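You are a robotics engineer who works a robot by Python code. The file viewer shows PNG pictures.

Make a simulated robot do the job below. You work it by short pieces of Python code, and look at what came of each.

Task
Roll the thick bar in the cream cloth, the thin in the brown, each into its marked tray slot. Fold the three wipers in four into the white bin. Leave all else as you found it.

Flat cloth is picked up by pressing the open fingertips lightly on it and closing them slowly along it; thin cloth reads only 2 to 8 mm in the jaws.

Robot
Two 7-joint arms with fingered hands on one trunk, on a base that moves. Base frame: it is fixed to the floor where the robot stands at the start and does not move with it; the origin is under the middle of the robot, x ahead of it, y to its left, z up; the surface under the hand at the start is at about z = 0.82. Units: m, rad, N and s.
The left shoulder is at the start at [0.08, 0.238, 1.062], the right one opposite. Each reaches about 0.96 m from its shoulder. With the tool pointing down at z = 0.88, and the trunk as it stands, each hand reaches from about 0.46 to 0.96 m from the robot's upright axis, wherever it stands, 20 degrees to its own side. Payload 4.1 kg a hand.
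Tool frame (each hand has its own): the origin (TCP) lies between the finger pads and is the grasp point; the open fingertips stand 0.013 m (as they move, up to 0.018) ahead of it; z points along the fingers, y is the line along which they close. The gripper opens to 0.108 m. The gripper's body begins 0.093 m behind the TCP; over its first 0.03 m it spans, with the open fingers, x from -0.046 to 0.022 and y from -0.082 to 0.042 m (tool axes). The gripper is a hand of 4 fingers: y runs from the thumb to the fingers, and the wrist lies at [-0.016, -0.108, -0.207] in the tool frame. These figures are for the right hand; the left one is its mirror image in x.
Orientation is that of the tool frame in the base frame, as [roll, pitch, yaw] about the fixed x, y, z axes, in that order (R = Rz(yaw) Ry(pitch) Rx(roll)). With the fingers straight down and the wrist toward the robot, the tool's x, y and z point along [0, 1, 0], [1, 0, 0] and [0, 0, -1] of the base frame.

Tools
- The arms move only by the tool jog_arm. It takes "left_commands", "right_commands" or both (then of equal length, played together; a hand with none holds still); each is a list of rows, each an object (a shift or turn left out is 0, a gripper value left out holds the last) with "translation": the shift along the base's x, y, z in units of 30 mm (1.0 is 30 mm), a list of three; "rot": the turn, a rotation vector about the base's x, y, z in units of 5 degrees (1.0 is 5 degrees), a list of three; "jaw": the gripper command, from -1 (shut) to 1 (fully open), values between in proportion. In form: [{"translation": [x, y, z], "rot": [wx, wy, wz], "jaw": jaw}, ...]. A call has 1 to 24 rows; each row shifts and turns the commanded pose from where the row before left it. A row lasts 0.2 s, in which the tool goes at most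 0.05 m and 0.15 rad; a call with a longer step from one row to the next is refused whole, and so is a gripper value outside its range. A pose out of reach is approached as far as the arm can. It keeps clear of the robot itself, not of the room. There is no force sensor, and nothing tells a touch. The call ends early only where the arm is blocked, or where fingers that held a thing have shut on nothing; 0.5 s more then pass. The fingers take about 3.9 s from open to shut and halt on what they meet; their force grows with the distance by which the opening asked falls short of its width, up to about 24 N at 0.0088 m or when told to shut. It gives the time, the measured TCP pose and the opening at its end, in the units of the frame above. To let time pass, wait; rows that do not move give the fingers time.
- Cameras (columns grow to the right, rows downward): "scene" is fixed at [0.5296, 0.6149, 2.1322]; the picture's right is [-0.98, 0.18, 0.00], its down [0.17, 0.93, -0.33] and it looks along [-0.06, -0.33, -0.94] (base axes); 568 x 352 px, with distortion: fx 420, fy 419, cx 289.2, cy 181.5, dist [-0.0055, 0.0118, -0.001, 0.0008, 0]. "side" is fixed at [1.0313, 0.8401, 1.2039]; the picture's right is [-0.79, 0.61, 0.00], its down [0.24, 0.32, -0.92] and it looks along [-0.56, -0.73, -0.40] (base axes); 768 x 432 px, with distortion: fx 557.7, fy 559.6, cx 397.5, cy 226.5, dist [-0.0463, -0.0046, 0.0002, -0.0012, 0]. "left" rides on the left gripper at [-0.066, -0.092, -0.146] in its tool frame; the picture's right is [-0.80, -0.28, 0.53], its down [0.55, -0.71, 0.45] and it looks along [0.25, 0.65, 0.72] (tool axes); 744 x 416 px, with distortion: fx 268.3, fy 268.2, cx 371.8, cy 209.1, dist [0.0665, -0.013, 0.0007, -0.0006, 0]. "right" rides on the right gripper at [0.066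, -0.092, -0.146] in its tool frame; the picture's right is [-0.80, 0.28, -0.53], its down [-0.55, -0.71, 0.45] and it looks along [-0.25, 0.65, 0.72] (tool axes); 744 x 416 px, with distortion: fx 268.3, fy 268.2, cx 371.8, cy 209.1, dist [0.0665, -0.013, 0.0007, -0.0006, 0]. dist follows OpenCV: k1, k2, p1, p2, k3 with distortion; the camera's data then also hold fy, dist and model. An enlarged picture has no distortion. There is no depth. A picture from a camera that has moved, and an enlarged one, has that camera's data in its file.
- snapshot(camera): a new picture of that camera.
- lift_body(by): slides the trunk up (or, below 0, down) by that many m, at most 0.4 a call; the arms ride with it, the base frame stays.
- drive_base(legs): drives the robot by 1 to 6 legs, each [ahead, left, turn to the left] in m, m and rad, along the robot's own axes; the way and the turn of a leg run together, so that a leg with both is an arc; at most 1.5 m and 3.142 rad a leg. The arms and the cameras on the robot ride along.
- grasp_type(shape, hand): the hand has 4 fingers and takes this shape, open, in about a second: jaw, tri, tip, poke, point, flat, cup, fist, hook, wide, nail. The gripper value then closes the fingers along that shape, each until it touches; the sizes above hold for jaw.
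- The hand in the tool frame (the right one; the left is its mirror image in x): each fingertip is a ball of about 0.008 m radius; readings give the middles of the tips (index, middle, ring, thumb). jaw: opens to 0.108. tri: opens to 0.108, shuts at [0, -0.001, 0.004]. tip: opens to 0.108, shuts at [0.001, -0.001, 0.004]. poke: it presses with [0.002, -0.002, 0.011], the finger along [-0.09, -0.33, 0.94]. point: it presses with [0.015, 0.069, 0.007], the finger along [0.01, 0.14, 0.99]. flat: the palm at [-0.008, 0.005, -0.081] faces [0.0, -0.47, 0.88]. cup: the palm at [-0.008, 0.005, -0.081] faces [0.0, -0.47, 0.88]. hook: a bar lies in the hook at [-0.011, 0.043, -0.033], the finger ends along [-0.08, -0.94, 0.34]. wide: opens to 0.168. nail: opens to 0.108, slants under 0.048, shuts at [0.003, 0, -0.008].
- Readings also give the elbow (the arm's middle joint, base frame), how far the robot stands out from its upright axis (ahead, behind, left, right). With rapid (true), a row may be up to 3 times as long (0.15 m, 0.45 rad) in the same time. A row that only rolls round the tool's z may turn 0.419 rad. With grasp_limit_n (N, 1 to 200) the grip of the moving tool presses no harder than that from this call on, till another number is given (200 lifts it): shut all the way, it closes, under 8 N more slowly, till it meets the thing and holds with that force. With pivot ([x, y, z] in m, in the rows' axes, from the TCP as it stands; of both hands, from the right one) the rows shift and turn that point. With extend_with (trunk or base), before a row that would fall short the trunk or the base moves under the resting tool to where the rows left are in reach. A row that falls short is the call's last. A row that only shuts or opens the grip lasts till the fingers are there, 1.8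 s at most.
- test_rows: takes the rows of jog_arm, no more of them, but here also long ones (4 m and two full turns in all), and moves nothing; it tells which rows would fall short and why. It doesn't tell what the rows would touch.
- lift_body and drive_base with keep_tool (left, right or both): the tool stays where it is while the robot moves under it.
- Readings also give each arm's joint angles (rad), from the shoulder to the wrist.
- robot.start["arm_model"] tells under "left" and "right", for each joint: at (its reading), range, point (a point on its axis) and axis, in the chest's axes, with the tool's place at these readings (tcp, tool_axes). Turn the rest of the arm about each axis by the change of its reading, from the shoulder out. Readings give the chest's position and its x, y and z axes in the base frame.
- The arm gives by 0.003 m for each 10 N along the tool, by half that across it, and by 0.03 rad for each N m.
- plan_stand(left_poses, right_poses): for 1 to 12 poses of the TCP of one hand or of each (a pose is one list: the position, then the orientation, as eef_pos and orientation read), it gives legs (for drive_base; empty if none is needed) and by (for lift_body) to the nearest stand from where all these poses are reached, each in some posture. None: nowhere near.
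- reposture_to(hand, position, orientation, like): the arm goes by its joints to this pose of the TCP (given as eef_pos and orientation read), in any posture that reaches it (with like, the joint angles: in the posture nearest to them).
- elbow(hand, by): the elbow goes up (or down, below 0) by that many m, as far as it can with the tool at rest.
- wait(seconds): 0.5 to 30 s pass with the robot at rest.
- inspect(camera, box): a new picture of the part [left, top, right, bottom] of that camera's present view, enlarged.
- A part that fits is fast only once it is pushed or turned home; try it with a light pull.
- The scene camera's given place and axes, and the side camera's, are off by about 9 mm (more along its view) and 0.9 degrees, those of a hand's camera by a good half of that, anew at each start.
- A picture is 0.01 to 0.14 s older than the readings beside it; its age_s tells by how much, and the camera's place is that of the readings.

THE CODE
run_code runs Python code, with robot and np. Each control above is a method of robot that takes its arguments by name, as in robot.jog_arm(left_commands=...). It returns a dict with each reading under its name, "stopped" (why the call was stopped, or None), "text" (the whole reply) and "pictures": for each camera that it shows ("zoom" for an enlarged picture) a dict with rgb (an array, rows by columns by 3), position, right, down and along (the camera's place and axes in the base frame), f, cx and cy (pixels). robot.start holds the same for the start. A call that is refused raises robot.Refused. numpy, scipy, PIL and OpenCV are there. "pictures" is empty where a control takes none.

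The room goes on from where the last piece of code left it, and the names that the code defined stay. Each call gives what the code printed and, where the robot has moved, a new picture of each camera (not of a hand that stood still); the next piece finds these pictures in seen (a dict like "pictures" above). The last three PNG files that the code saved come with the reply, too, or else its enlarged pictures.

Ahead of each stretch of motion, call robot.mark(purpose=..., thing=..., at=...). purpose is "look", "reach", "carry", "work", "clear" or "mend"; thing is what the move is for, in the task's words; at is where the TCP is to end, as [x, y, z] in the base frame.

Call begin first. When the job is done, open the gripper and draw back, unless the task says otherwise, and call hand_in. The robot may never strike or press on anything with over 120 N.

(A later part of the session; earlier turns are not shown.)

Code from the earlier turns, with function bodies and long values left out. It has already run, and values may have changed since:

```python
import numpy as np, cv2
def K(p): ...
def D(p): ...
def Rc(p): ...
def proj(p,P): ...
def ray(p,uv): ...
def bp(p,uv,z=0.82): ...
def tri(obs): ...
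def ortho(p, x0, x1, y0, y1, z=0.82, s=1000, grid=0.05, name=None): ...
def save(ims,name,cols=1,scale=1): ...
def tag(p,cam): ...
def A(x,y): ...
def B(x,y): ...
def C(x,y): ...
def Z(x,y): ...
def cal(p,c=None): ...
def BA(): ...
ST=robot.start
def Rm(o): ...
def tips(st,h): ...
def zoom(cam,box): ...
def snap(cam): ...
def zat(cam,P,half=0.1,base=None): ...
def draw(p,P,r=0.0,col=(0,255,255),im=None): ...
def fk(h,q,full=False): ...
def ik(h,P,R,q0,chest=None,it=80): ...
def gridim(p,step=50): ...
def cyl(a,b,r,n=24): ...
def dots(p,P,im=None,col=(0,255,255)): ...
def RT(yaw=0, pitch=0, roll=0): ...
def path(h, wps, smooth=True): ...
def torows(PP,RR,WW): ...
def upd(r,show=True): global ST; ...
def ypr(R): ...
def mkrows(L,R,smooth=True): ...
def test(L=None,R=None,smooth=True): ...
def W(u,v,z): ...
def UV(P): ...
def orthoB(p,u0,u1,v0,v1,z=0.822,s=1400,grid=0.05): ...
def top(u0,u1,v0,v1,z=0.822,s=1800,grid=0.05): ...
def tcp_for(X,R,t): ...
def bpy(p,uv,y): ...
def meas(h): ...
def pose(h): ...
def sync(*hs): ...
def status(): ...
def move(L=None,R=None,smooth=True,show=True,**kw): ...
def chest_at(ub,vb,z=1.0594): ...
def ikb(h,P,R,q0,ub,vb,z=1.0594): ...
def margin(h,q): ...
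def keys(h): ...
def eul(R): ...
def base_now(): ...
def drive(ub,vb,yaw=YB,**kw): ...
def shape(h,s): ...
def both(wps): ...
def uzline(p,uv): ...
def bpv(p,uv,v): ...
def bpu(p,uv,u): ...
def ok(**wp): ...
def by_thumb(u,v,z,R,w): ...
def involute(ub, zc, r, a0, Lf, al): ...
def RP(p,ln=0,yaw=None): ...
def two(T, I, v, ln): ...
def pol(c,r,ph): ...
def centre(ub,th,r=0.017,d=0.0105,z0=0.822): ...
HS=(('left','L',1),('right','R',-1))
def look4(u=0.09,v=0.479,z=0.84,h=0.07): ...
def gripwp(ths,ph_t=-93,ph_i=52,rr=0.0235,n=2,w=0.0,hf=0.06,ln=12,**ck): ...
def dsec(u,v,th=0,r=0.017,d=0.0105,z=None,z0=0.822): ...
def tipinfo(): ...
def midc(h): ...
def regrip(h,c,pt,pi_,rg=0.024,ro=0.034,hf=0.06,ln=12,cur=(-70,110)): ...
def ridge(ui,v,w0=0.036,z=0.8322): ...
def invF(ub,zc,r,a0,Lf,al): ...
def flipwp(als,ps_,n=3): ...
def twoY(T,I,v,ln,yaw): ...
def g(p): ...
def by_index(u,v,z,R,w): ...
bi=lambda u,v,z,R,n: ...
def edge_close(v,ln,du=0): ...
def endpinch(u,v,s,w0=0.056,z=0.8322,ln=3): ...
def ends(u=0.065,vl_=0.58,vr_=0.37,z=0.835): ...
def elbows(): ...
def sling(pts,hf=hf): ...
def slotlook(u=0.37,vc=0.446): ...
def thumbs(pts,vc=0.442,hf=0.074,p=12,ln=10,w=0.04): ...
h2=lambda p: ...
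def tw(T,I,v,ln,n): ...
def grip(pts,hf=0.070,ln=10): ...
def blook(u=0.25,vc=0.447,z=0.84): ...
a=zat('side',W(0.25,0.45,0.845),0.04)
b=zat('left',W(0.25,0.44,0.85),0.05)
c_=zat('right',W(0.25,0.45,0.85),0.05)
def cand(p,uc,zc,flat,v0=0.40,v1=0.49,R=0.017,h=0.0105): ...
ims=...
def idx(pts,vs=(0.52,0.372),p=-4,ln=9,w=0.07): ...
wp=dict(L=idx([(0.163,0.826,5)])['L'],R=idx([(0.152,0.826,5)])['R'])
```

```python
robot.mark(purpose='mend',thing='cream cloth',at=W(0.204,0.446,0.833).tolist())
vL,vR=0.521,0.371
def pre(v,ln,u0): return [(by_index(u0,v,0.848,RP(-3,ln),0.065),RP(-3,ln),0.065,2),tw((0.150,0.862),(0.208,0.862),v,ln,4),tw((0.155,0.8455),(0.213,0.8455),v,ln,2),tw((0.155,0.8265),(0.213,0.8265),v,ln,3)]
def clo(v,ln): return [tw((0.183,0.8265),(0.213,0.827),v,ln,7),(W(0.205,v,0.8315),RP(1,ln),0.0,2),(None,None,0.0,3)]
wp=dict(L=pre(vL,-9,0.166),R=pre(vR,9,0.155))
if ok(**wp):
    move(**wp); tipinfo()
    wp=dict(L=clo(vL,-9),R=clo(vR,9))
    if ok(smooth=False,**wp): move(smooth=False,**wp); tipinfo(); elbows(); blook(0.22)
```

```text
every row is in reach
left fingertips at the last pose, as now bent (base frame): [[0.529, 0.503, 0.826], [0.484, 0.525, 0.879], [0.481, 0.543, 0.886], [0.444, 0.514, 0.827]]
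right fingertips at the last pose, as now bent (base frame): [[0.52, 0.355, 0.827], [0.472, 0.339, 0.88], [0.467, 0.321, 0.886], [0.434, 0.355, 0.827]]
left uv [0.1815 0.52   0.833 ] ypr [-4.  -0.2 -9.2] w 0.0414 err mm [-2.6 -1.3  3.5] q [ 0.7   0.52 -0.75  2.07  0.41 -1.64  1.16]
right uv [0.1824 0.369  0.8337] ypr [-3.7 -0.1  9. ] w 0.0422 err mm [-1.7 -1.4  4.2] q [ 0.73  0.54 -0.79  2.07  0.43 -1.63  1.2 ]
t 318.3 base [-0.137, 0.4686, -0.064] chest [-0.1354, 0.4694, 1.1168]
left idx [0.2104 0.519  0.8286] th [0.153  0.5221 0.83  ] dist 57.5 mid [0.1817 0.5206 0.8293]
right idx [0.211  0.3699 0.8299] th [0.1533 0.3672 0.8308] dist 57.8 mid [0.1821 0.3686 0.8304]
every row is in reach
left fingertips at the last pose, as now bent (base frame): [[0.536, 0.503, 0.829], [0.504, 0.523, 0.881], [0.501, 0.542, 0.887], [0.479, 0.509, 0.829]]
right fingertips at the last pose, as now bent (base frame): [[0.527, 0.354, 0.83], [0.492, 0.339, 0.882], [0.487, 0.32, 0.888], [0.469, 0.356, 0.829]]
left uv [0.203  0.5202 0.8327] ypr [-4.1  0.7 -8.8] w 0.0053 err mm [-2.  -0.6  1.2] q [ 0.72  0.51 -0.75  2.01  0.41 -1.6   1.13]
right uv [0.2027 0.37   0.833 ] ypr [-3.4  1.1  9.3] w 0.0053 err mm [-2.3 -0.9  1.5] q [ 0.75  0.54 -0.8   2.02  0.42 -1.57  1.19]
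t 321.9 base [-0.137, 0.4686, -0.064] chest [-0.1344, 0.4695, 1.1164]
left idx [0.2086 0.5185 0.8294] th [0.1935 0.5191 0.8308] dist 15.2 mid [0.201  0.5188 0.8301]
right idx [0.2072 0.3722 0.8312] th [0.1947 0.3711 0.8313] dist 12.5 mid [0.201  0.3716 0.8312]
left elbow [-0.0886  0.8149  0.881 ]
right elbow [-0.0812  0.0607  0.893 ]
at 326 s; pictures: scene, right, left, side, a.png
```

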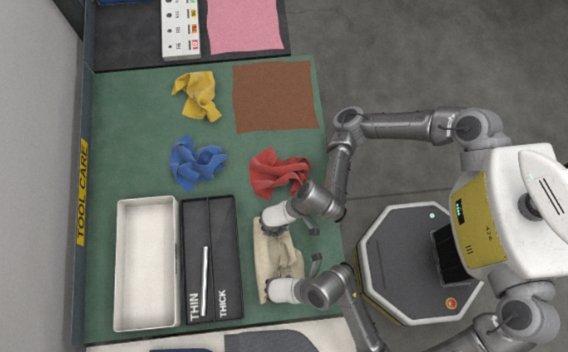

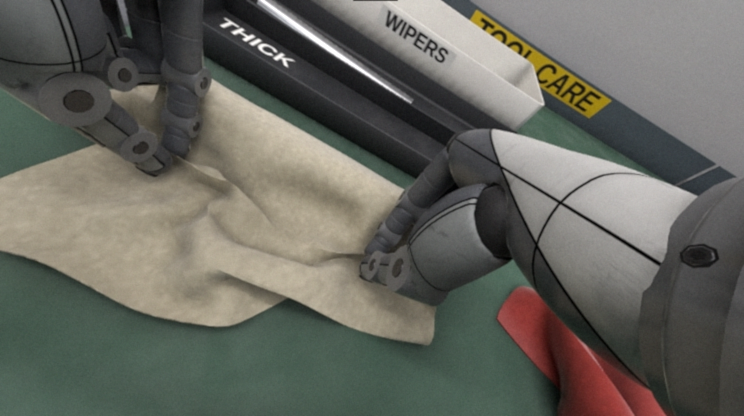

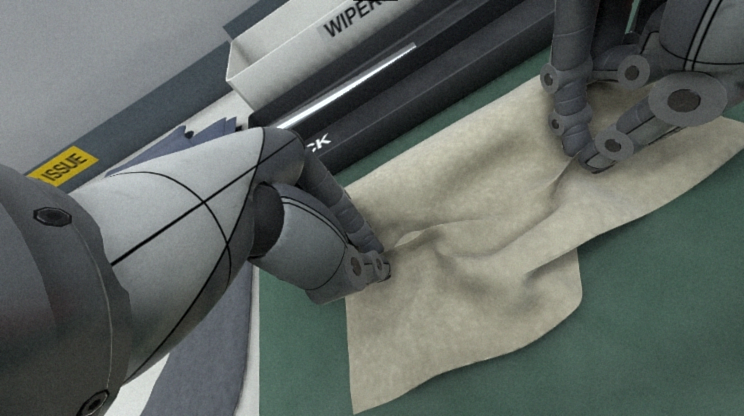

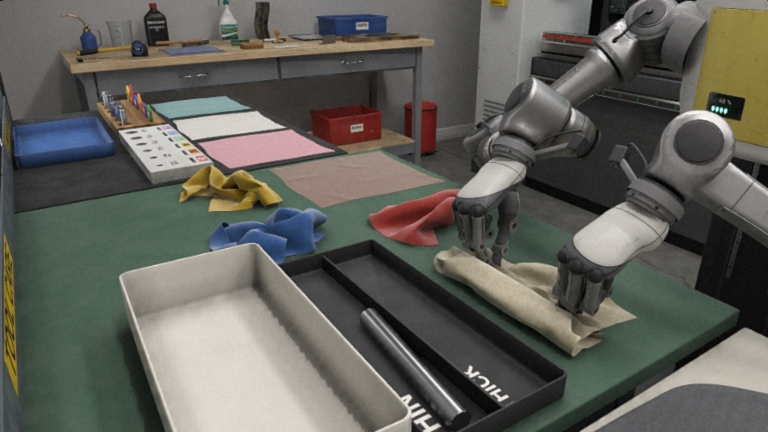

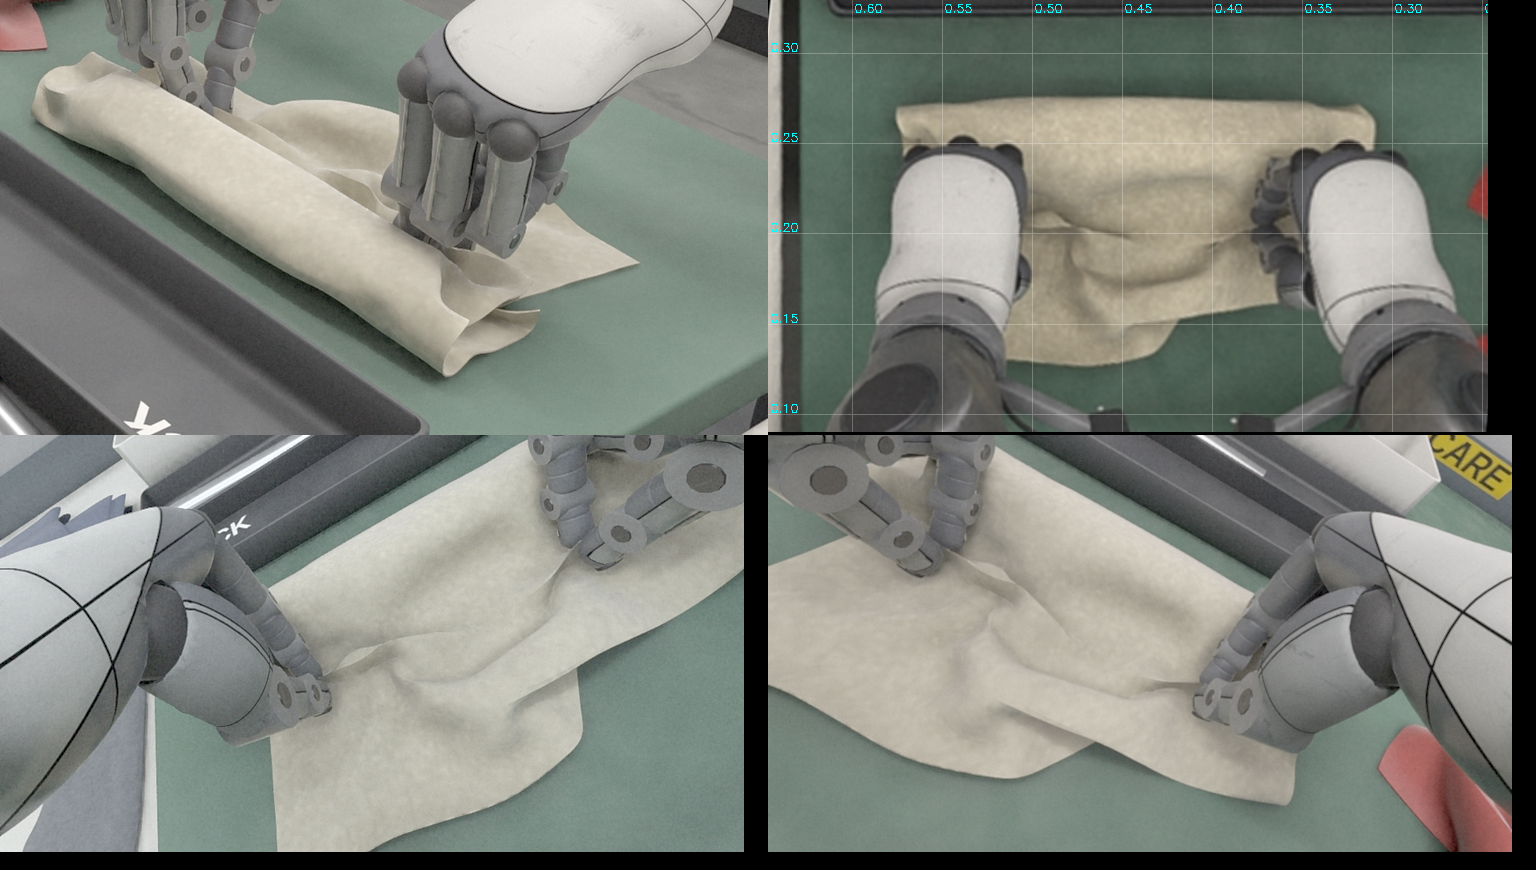

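```python
def hold2(pts,dv=0.0,ln=9): return dict(L=[(W(u,vL+dv,z),RP(p,-ln),0.0,n) for u,z,p,n in pts],R=[(W(u,vR-dv,z),RP(p,ln),0.0,n) for u,z,p,n in pts])
wp=hold2([(0.207,0.866,1,5)],0.001)
if ok(**wp): move(**wp); tipinfo(); blook(0.22)
```

```text
every row is in reach
left fingertips at the last pose, as now bent (base frame): [[0.515, 0.503, 0.863], [0.507, 0.525, 0.928], [0.506, 0.544, 0.932], [0.501, 0.505, 0.864]]
right fingertips at the last pose, as now bent (base frame): [[0.504, 0.357, 0.866], [0.496, 0.336, 0.928], [0.492, 0.317, 0.933], [0.492, 0.356, 0.865]]
left uv [0.2051 0.5213 0.8668] ypr [-4.1  0.7 -8.8] w 0.0011 err mm [-1.9 -0.6  0.8] q [ 0.77  0.51 -0.71  2.04  0.46 -1.67  1.13]
right uv [0.2054 0.3692 0.8676] ypr [-3.4  1.2  9.3] w 0.0053 err mm [-1.7 -0.6  1.6] q [ 0.8   0.55 -0.76  2.04  0.48 -1.64  1.19]
t 332.1 base [-0.137, 0.4686, -0.064] chest [-0.1342, 0.4694, 1.1164]
left idx [0.2108 0.5181 0.8628] th [0.1965 0.5197 0.8633] dist 14.4 mid [0.2036 0.5189 0.863 ]
right idx [0.2088 0.3725 0.8657] th [0.1973 0.3704 0.8659] dist 11.7 mid [0.203  0.3714 0.8658]
at 336 s; pictures: scene, right, left, side, a.png
```

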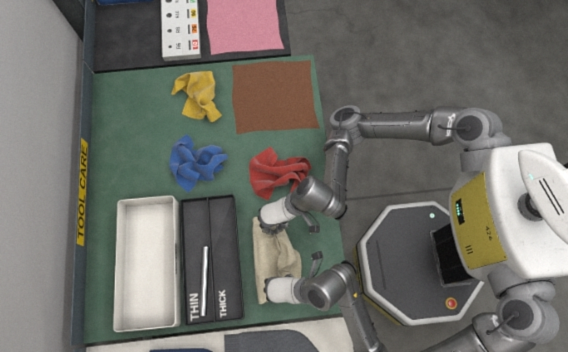

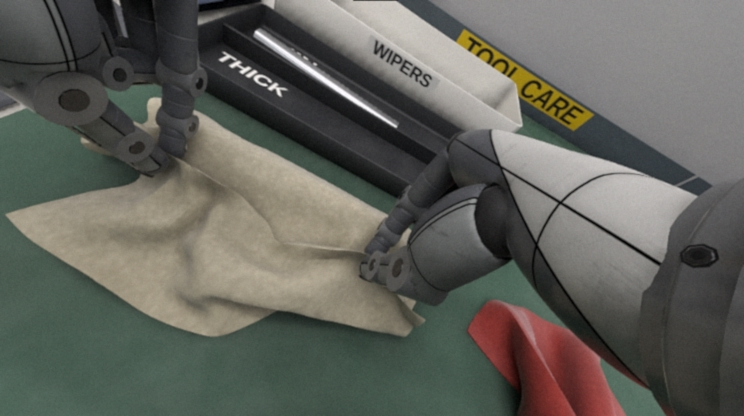

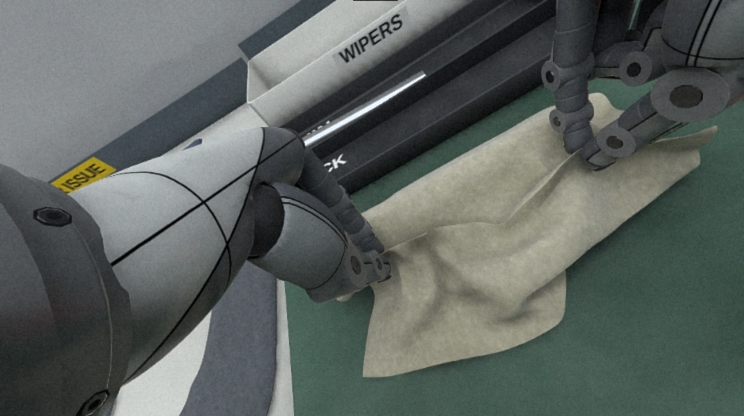

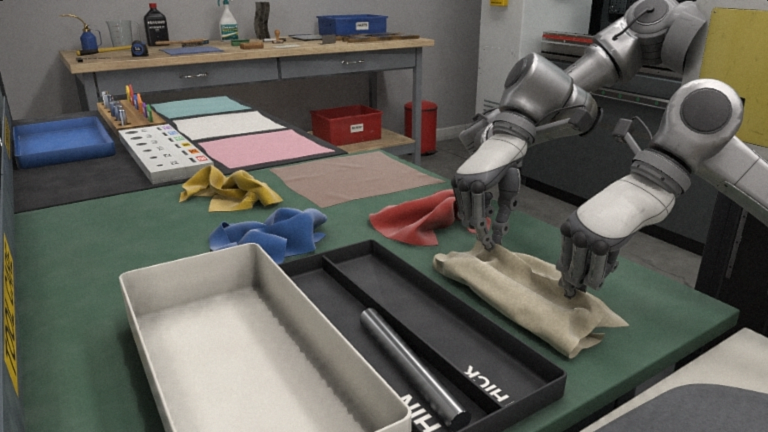

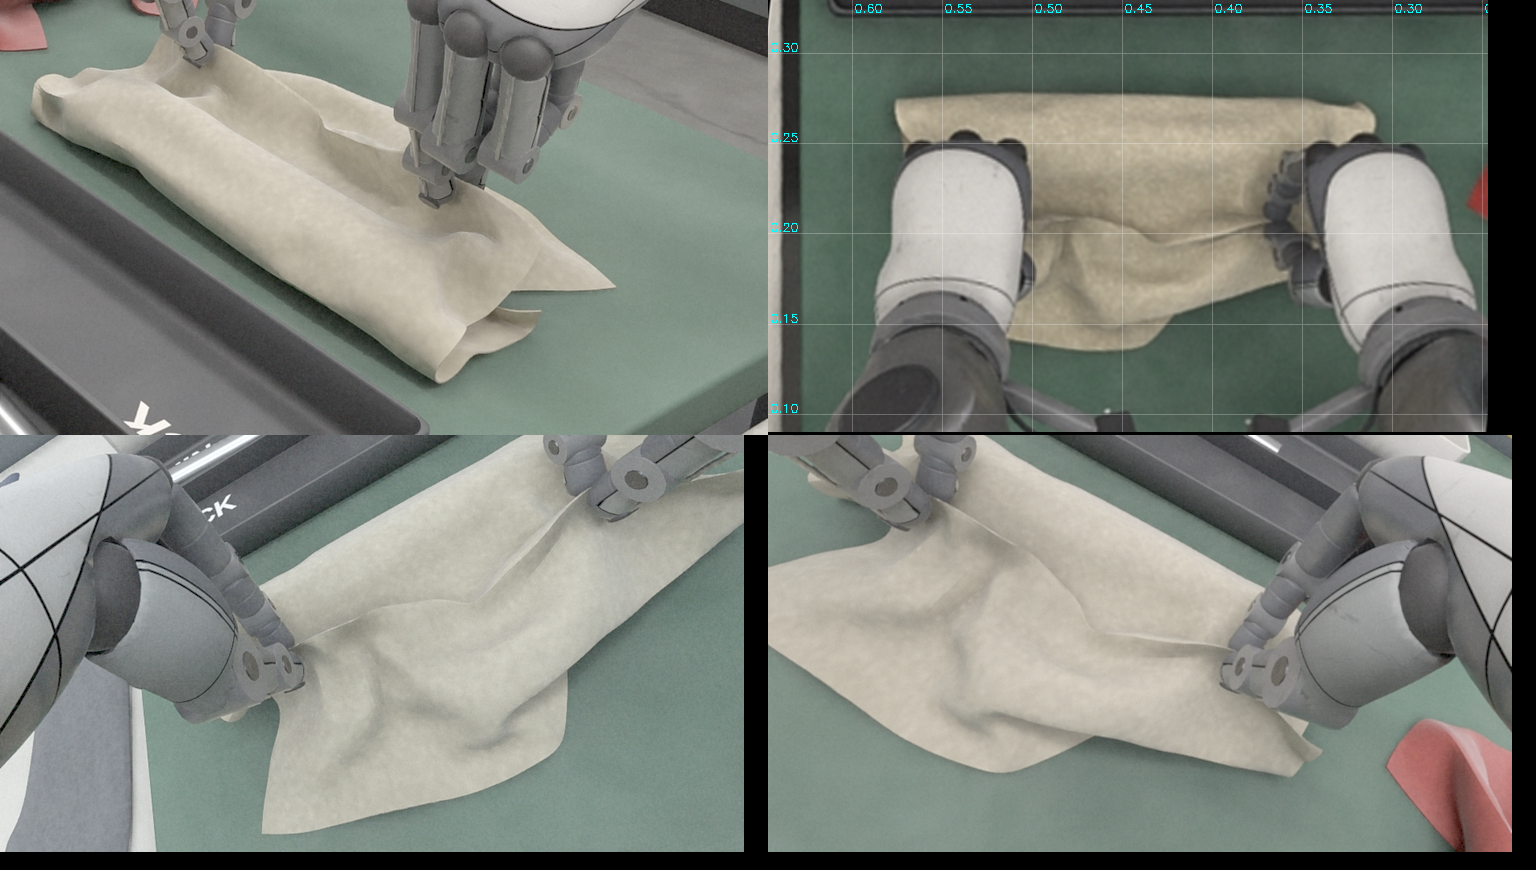

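```python
wp=hold2([(0.214,0.895,1,3),(0.232,0.913,1,3)],0.004)
if ok(**wp): move(**wp); tipinfo(); blook(0.22,z=0.86)
```

```text
every row is in reach
left fingertips at the last pose, as now bent (base frame): [[0.541, 0.504, 0.91], [0.532, 0.526, 0.975], [0.531, 0.545, 0.979], [0.526, 0.506, 0.911]]
right fingertips at the last pose, as now bent (base frame): [[0.529, 0.353, 0.913], [0.52, 0.331, 0.975], [0.517, 0.312, 0.98], [0.517, 0.352, 0.913]]
left uv [0.23   0.5243 0.9141] ypr [-4.1  0.6 -8.8] w 0.0011 err mm [-2.  -0.5  1.1] q [ 0.87  0.52 -0.65  1.98  0.55 -1.71  1.11]
right uv [0.2305 0.3659 0.9143] ypr [-3.4  1.1  9.3] w 0.0053 err mm [-1.6 -1.   1.3] q [ 0.89  0.55 -0.7   1.99  0.57 -1.68  1.15]
t 342.4 base [-0.137, 0.4686, -0.064] chest [-0.1337, 0.4694, 1.1169]
left idx [0.2356 0.5212 0.9101] th [0.2213 0.5227 0.9106] dist 14.4 mid [0.2284 0.522  0.9104]
right idx [0.2339 0.3692 0.9124] th [0.2224 0.367  0.9126] dist 11.7 mid [0.2282 0.3681 0.9125]
at 346 s; pictures: scene, right, left, side, a.png
```

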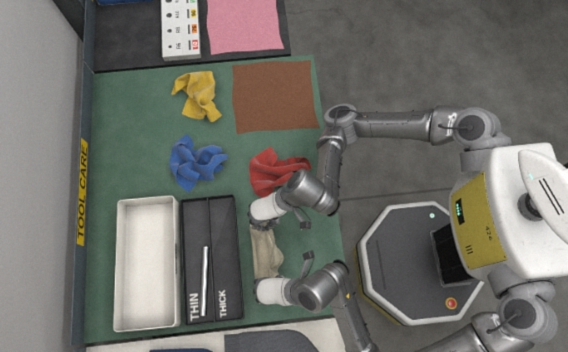

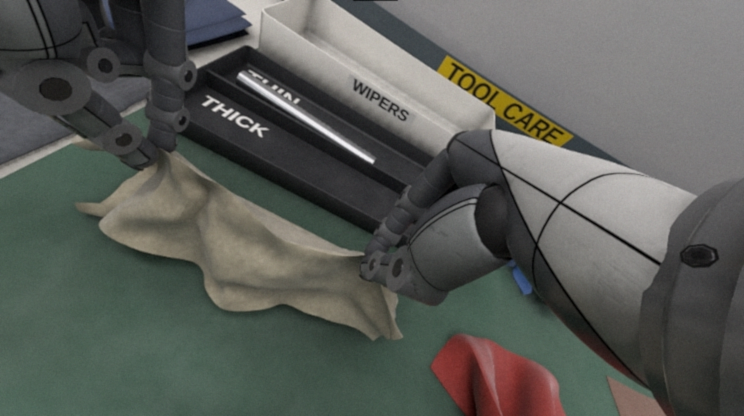

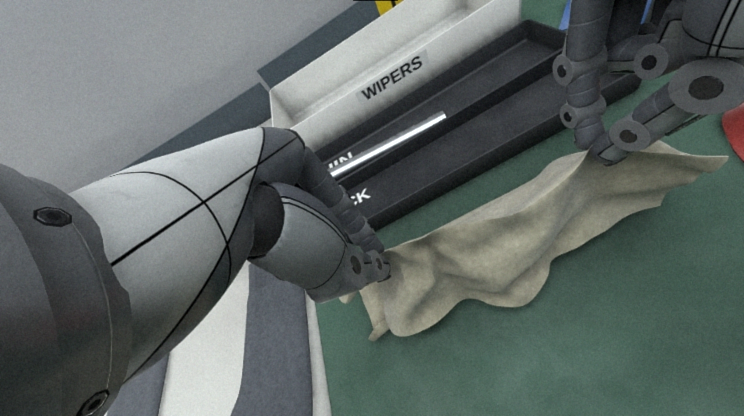

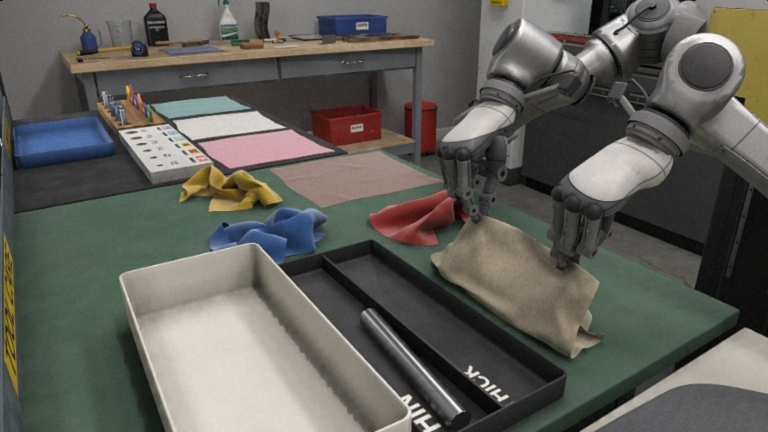

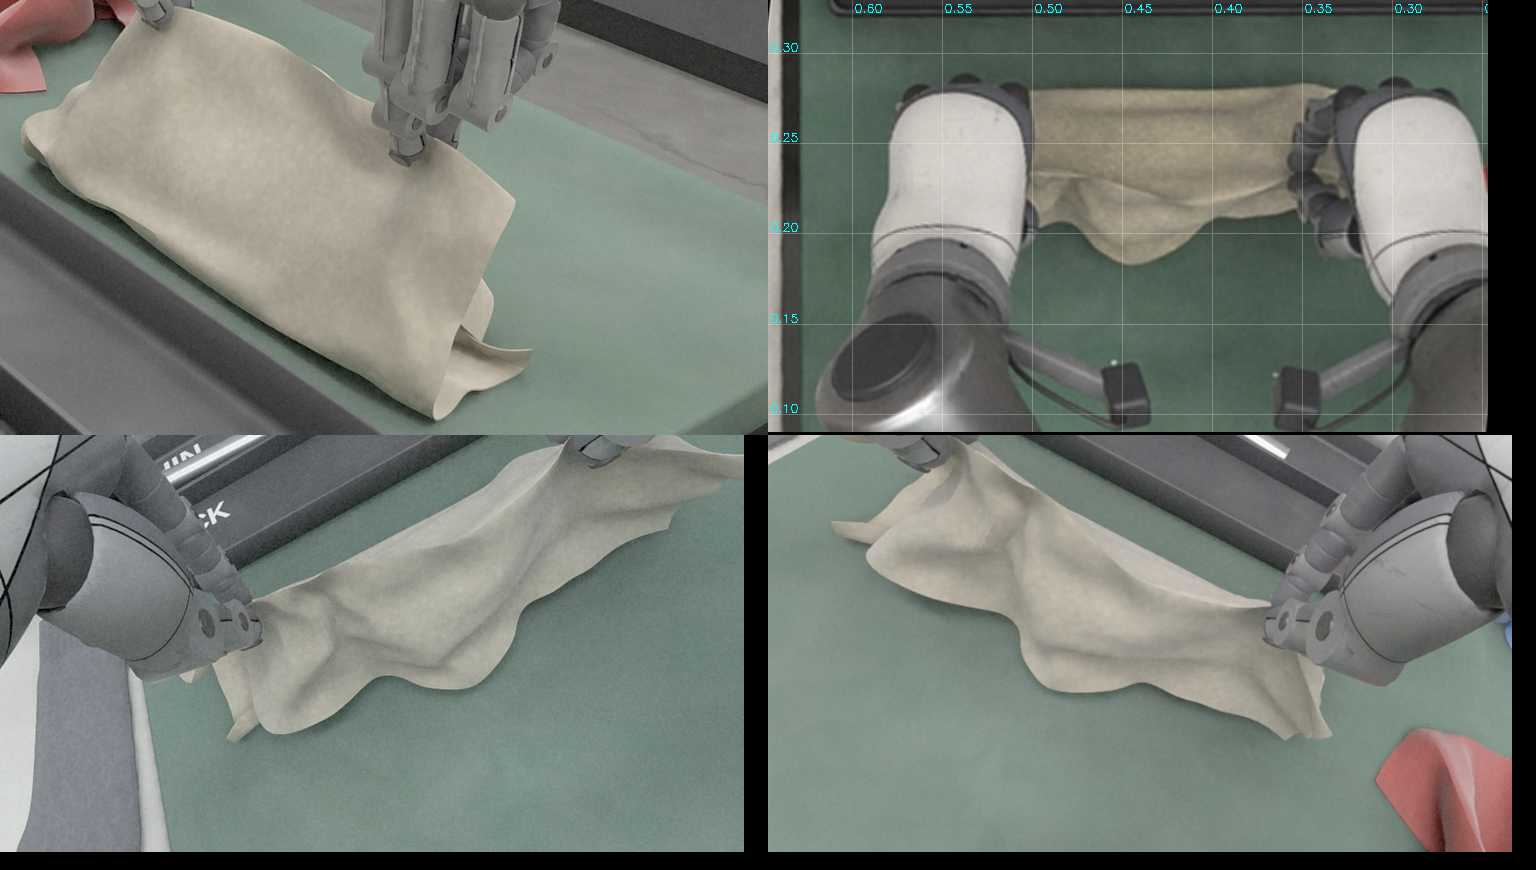

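```python
wp=hold2([(0.258,0.903,1,3),(0.280,0.882,1,3),(0.288,0.859,1,3)],0.004)
if ok(**wp): move(**wp); tipinfo(); blook(0.25,z=0.845)
```

```text
every row is in reach
left fingertips at the last pose, as now bent (base frame): [[0.597, 0.501, 0.856], [0.588, 0.523, 0.921], [0.587, 0.542, 0.925], [0.582, 0.503, 0.857]]
right fingertips at the last pose, as now bent (base frame): [[0.585, 0.349, 0.859], [0.576, 0.328, 0.921], [0.573, 0.309, 0.926], [0.573, 0.348, 0.858]]
left uv [0.2863 0.5239 0.8594] ypr [-4.1  0.7 -8.8] w 0.0011 err mm [-1.7 -1.   0.4] q [ 0.87  0.48 -0.7   1.74  0.5  -1.5   1.02]
right uv [0.2866 0.3665 0.86  ] ypr [-3.4  1.2  9.3] w 0.0053 err mm [-1.5 -0.4  1. ] q [ 0.89  0.51 -0.75  1.75  0.52 -1.47  1.08]
t 353.4 base [-0.137, 0.4686, -0.064] chest [-0.1335, 0.4694, 1.1175]
left idx [0.292  0.5207 0.8554] th [0.2777 0.5223 0.8559] dist 14.4 mid [0.2848 0.5215 0.8556]
right idx [0.29   0.3697 0.8581] th [0.2785 0.3676 0.8583] dist 11.7 mid [0.2842 0.3686 0.8582]
at 357 s; pictures: scene, right, left, side, a.png
```

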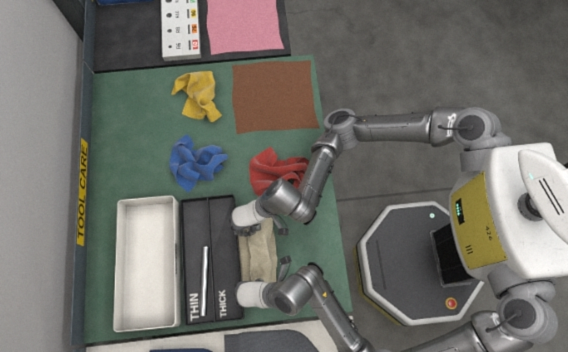

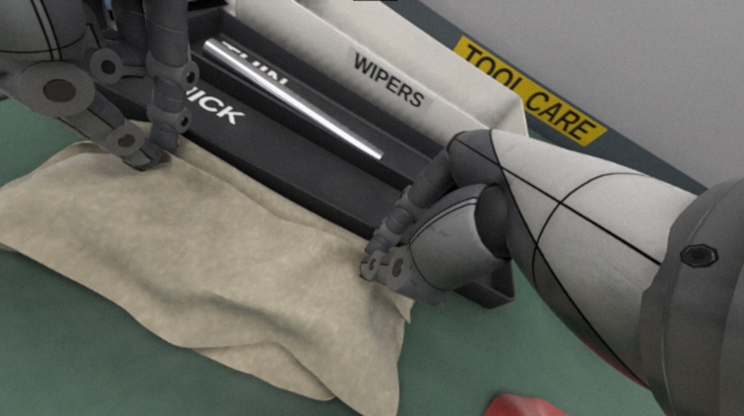

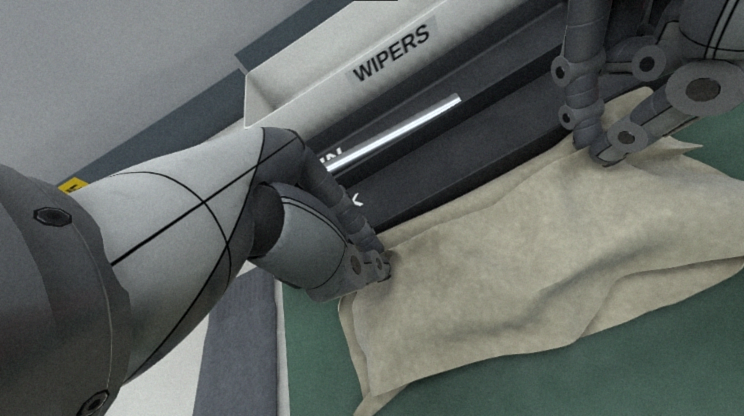

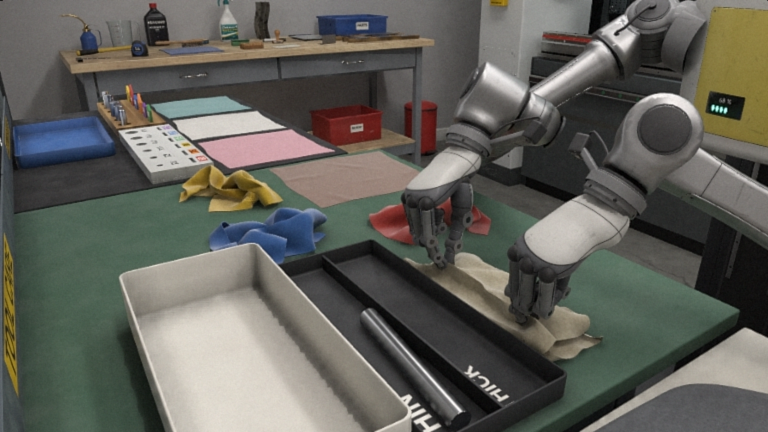

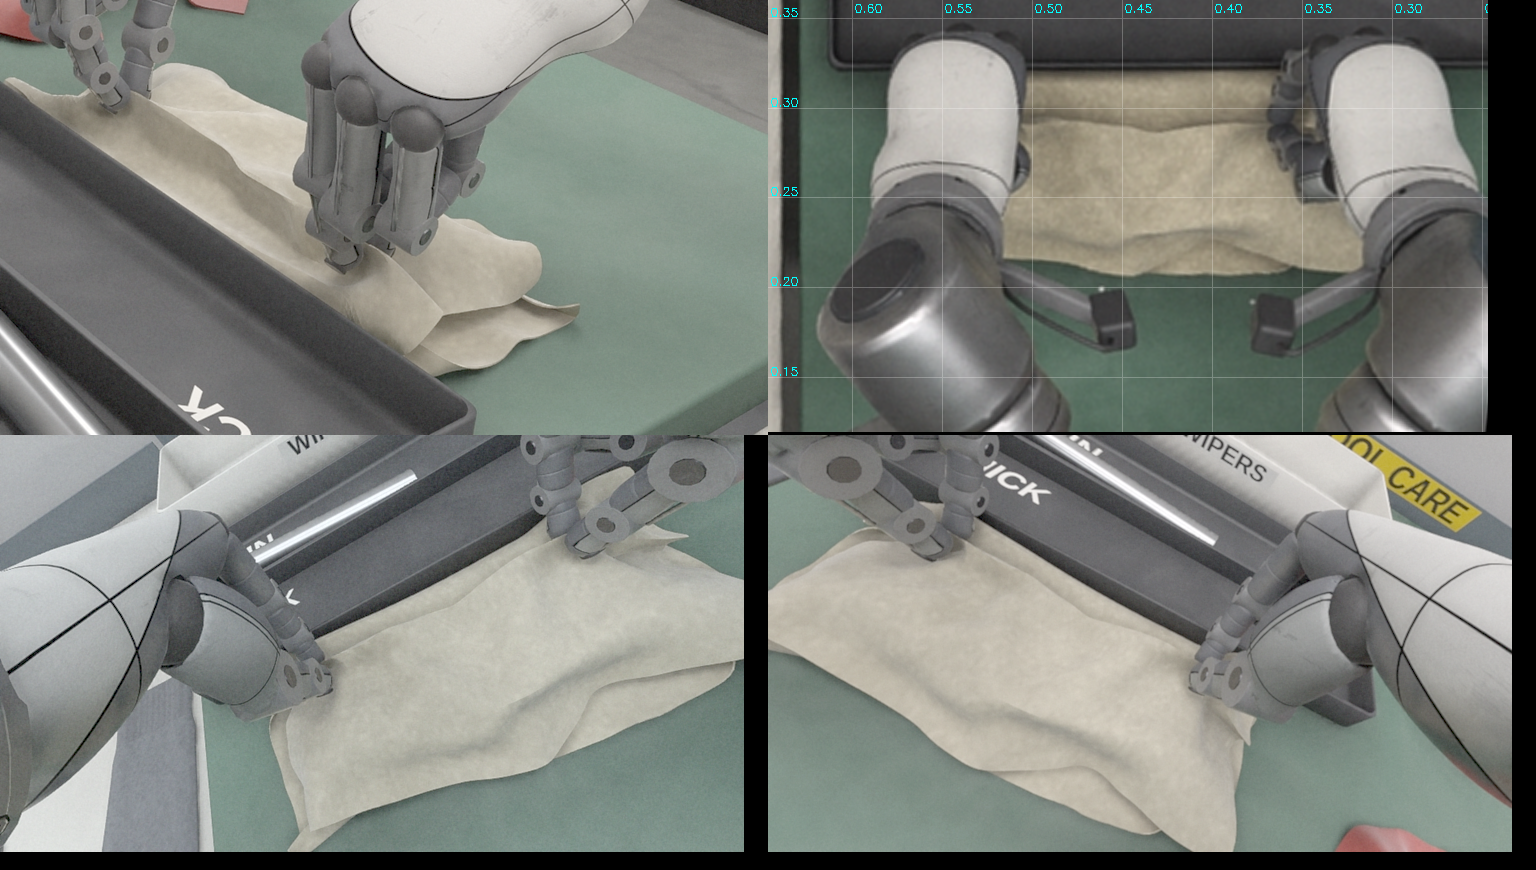

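```python
gL,gR=0.506,0.366
def rel(v,v2,ln): return [(W(0.292,v,0.846),RP(1,ln),0.0,2),(W(0.291,v,0.847),RP(1,ln),0.016,3),(W(0.288,v,0.874),RP(1,ln),0.026,3),(W(0.249,v2,0.876),RP(0,ln),0.05,4)]
wp=dict(L=rel(vL+0.004,gL,-10),R=rel(vR-0.004,gR,10))
if ok(smooth=False,**wp): move(smooth=False,**wp); tipinfo(); blook(0.25,z=0.845)
```

```text
every row is in reach
left fingertips at the last pose, as now bent (base frame): [[0.557, 0.484, 0.873], [0.549, 0.507, 0.937], [0.549, 0.526, 0.941], [0.542, 0.486, 0.874]]
right fingertips at the last pose, as now bent (base frame): [[0.546, 0.351, 0.876], [0.538, 0.328, 0.938], [0.535, 0.309, 0.943], [0.534, 0.35, 0.876]]
left uv [0.2474 0.5055 0.8767] ypr [ -3.9   0.  -10.1] w 0.0484 err mm [-1.6 -0.4  0.7] q [ 0.85  0.47 -0.7   1.88  0.5  -1.61  1.1 ]
right uv [0.248  0.365  0.8772] ypr [-3.7  0.3 10.3] w 0.0475 err mm [-1.1 -1.   1.2] q [ 0.85  0.53 -0.72  1.9   0.54 -1.57  1.12]
t 362.3 base [-0.137, 0.4686, -0.064] chest [-0.1337, 0.4693, 1.1174]
left idx [0.279  0.5053 0.8733] th [0.215  0.5078 0.8733] dist 64.0 mid [0.247  0.5066 0.8733]
right idx [0.2803 0.3656 0.8734] th [0.215  0.3626 0.8727] dist 65.4 mid [0.2476 0.3641 0.873 ]
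at 364 s; pictures: scene, right, left, side, a.png
```

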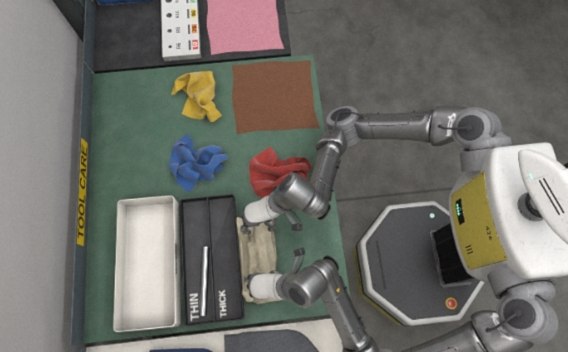

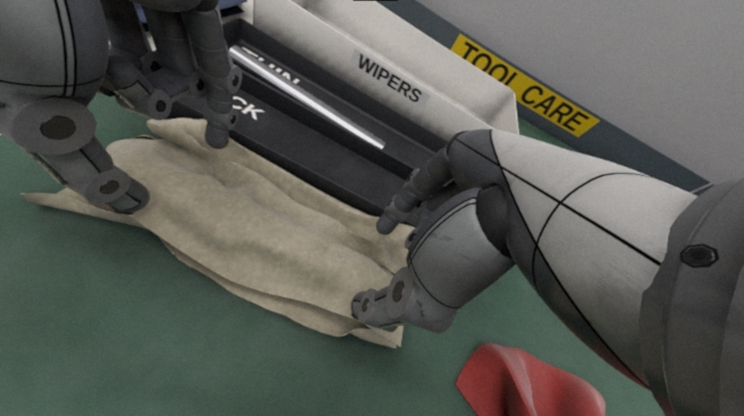

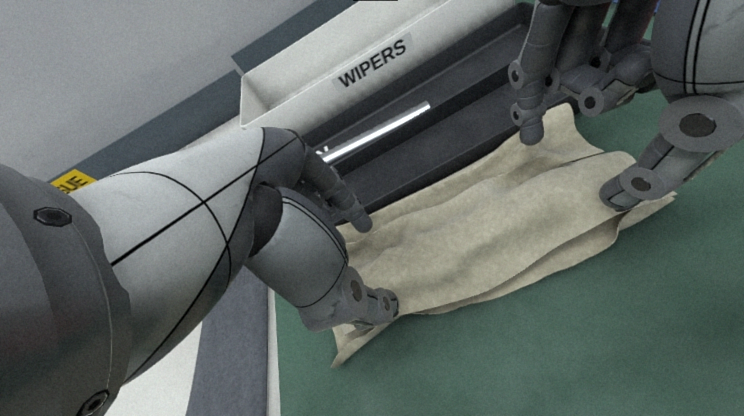

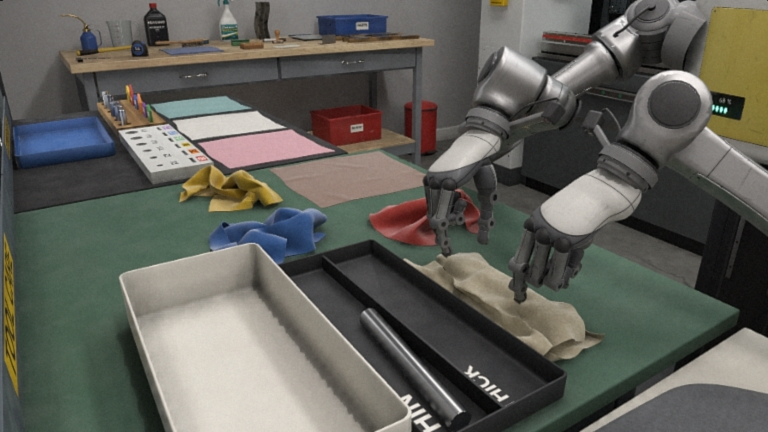

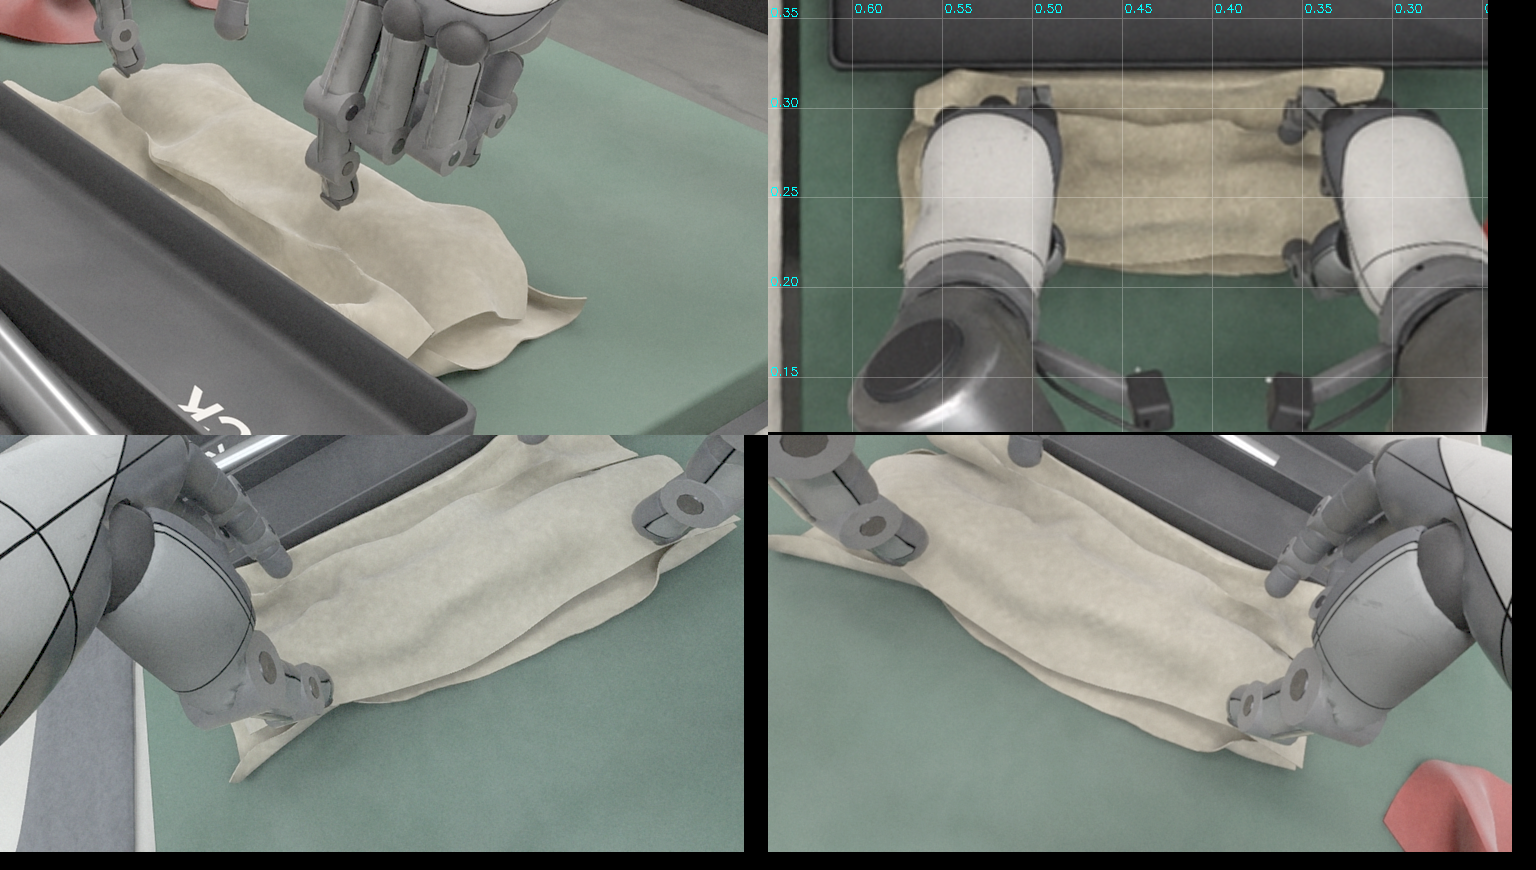

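```python
robot.mark(purpose='reach',thing='thick bar in the cream cloth',at=W(0.247,0.436,0.834).tolist())
def side_dn(u,v,ln,z=0.8335,w=0.044): return [(W(u,v,0.856),RP(0,ln),w,2),(W(u,v,z),RP(0,ln),w,4)]
shut=[(None,None,0.022,5),(None,None,0.0,1),(None,None,0.0,2)]
wp=dict(L=side_dn(0.248,gL,-10),R=side_dn(0.2475,gR,10))
if ok(**wp):
    move(**wp); tipinfo()
    if max(tips(ST,h)[[0,3],2].max() for h in('left','right'))<0.8345:
        move(L=shut,R=shut,smooth=False); tipinfo()
        robot.mark(purpose='work',thing='thick bar in the cream cloth',at=W(0.14,0.44,0.834).tolist())
        wp=grip([(0.247,0.436,0.85,0,3),(0.245,0.436,0.885,0,4)])
        if ok(**wp): move(**wp); tipinfo()
    blook(0.25,z=0.86)
```

```text
every row is in reach
left fingertips at the last pose, as now bent (base frame): [[0.582, 0.484, 0.83], [0.547, 0.505, 0.883], [0.545, 0.525, 0.889], [0.517, 0.492, 0.831]]
right fingertips at the last pose, as now bent (base frame): [[0.572, 0.347, 0.831], [0.535, 0.33, 0.882], [0.53, 0.311, 0.889], [0.507, 0.348, 0.831]]
left uv [0.2463 0.5048 0.8347] ypr [ -4.   -0.  -10.1] w 0.0425 err mm [-1.7 -1.1  1.2] q [ 0.79  0.46 -0.73  1.84  0.44 -1.53  1.09]
right uv [0.2462 0.3654 0.8351] ypr [-3.7  0.3 10.3] w 0.0444 err mm [-1.3 -0.6  1.6] q [ 0.8   0.52 -0.76  1.87  0.48 -1.49  1.13]
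t 365.2 base [-0.137, 0.4686, -0.064] chest [-0.134, 0.4693, 1.117]
left idx [0.2763 0.5035 0.8303] th [0.2145 0.5072 0.831 ] dist 61.9 mid [0.2454 0.5054 0.8306]
right idx [0.2764 0.3657 0.8312] th [0.2165 0.3638 0.8321] dist 59.9 mid [0.2464 0.3648 0.8316]
left uv [0.2462 0.5051 0.8341] ypr [ -3.8  -0.1 -10. ] w 0.0286 err mm [-1.8 -0.8  0.6] q [ 0.79  0.46 -0.73  1.85  0.44 -1.53  1.09]
right uv [0.2463 0.3655 0.8343] ypr [-3.7  0.2 10.3] w 0.0288 err mm [-1.2 -0.5  0.8] q [ 0.8   0.52 -0.76  1.87  0.48 -1.49  1.13]
t 368.0 base [-0.137, 0.4686, -0.064] chest [-0.1337, 0.4693, 1.117]
left idx [0.2679 0.504  0.8294] th [0.2239 0.5052 0.8313] dist 44.1 mid [0.2459 0.5046 0.8304]
right idx [0.2679 0.3667 0.8302] th [0.2238 0.3649 0.8323] dist 44.2 mid [0.2458 0.3658 0.8312]
every row is in reach
left fingertips at the last pose, as now bent (base frame): [[0.569, 0.485, 0.882], [0.546, 0.507, 0.947], [0.545, 0.526, 0.951], [0.525, 0.489, 0.883]]
right fingertips at the last pose, as now bent (base frame): [[0.56, 0.347, 0.882], [0.534, 0.328, 0.947], [0.53, 0.309, 0.952], [0.516, 0.349, 0.884]]
left uv [0.2442 0.5051 0.8853] ypr [ -3.8  -0.  -10.1] w 0.0279 err mm [-0.9 -0.8  0.3] q [ 0.86  0.48 -0.69  1.9   0.51 -1.63  1.11]
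right uv [0.2437 0.3653 0.8857] ypr [-3.8  0.2 10.3] w 0.0286 err mm [-1.3 -0.6  0.7] q [ 0.86  0.54 -0.71  1.92  0.55 -1.6   1.14]
t 369.9 base [-0.137, 0.4686, -0.064] chest [-0.1325, 0.4693, 1.1181]
left idx [0.2666 0.5041 0.8816] th [0.2219 0.5052 0.8824] dist 44.7 mid [0.2442 0.5046 0.882 ]
right idx [0.2654 0.3665 0.8816] th [0.2223 0.3647 0.8827] dist 43.2 mid [0.2438 0.3656 0.8822]
at 370 s; pictures: scene, right, left, side, a.png
```

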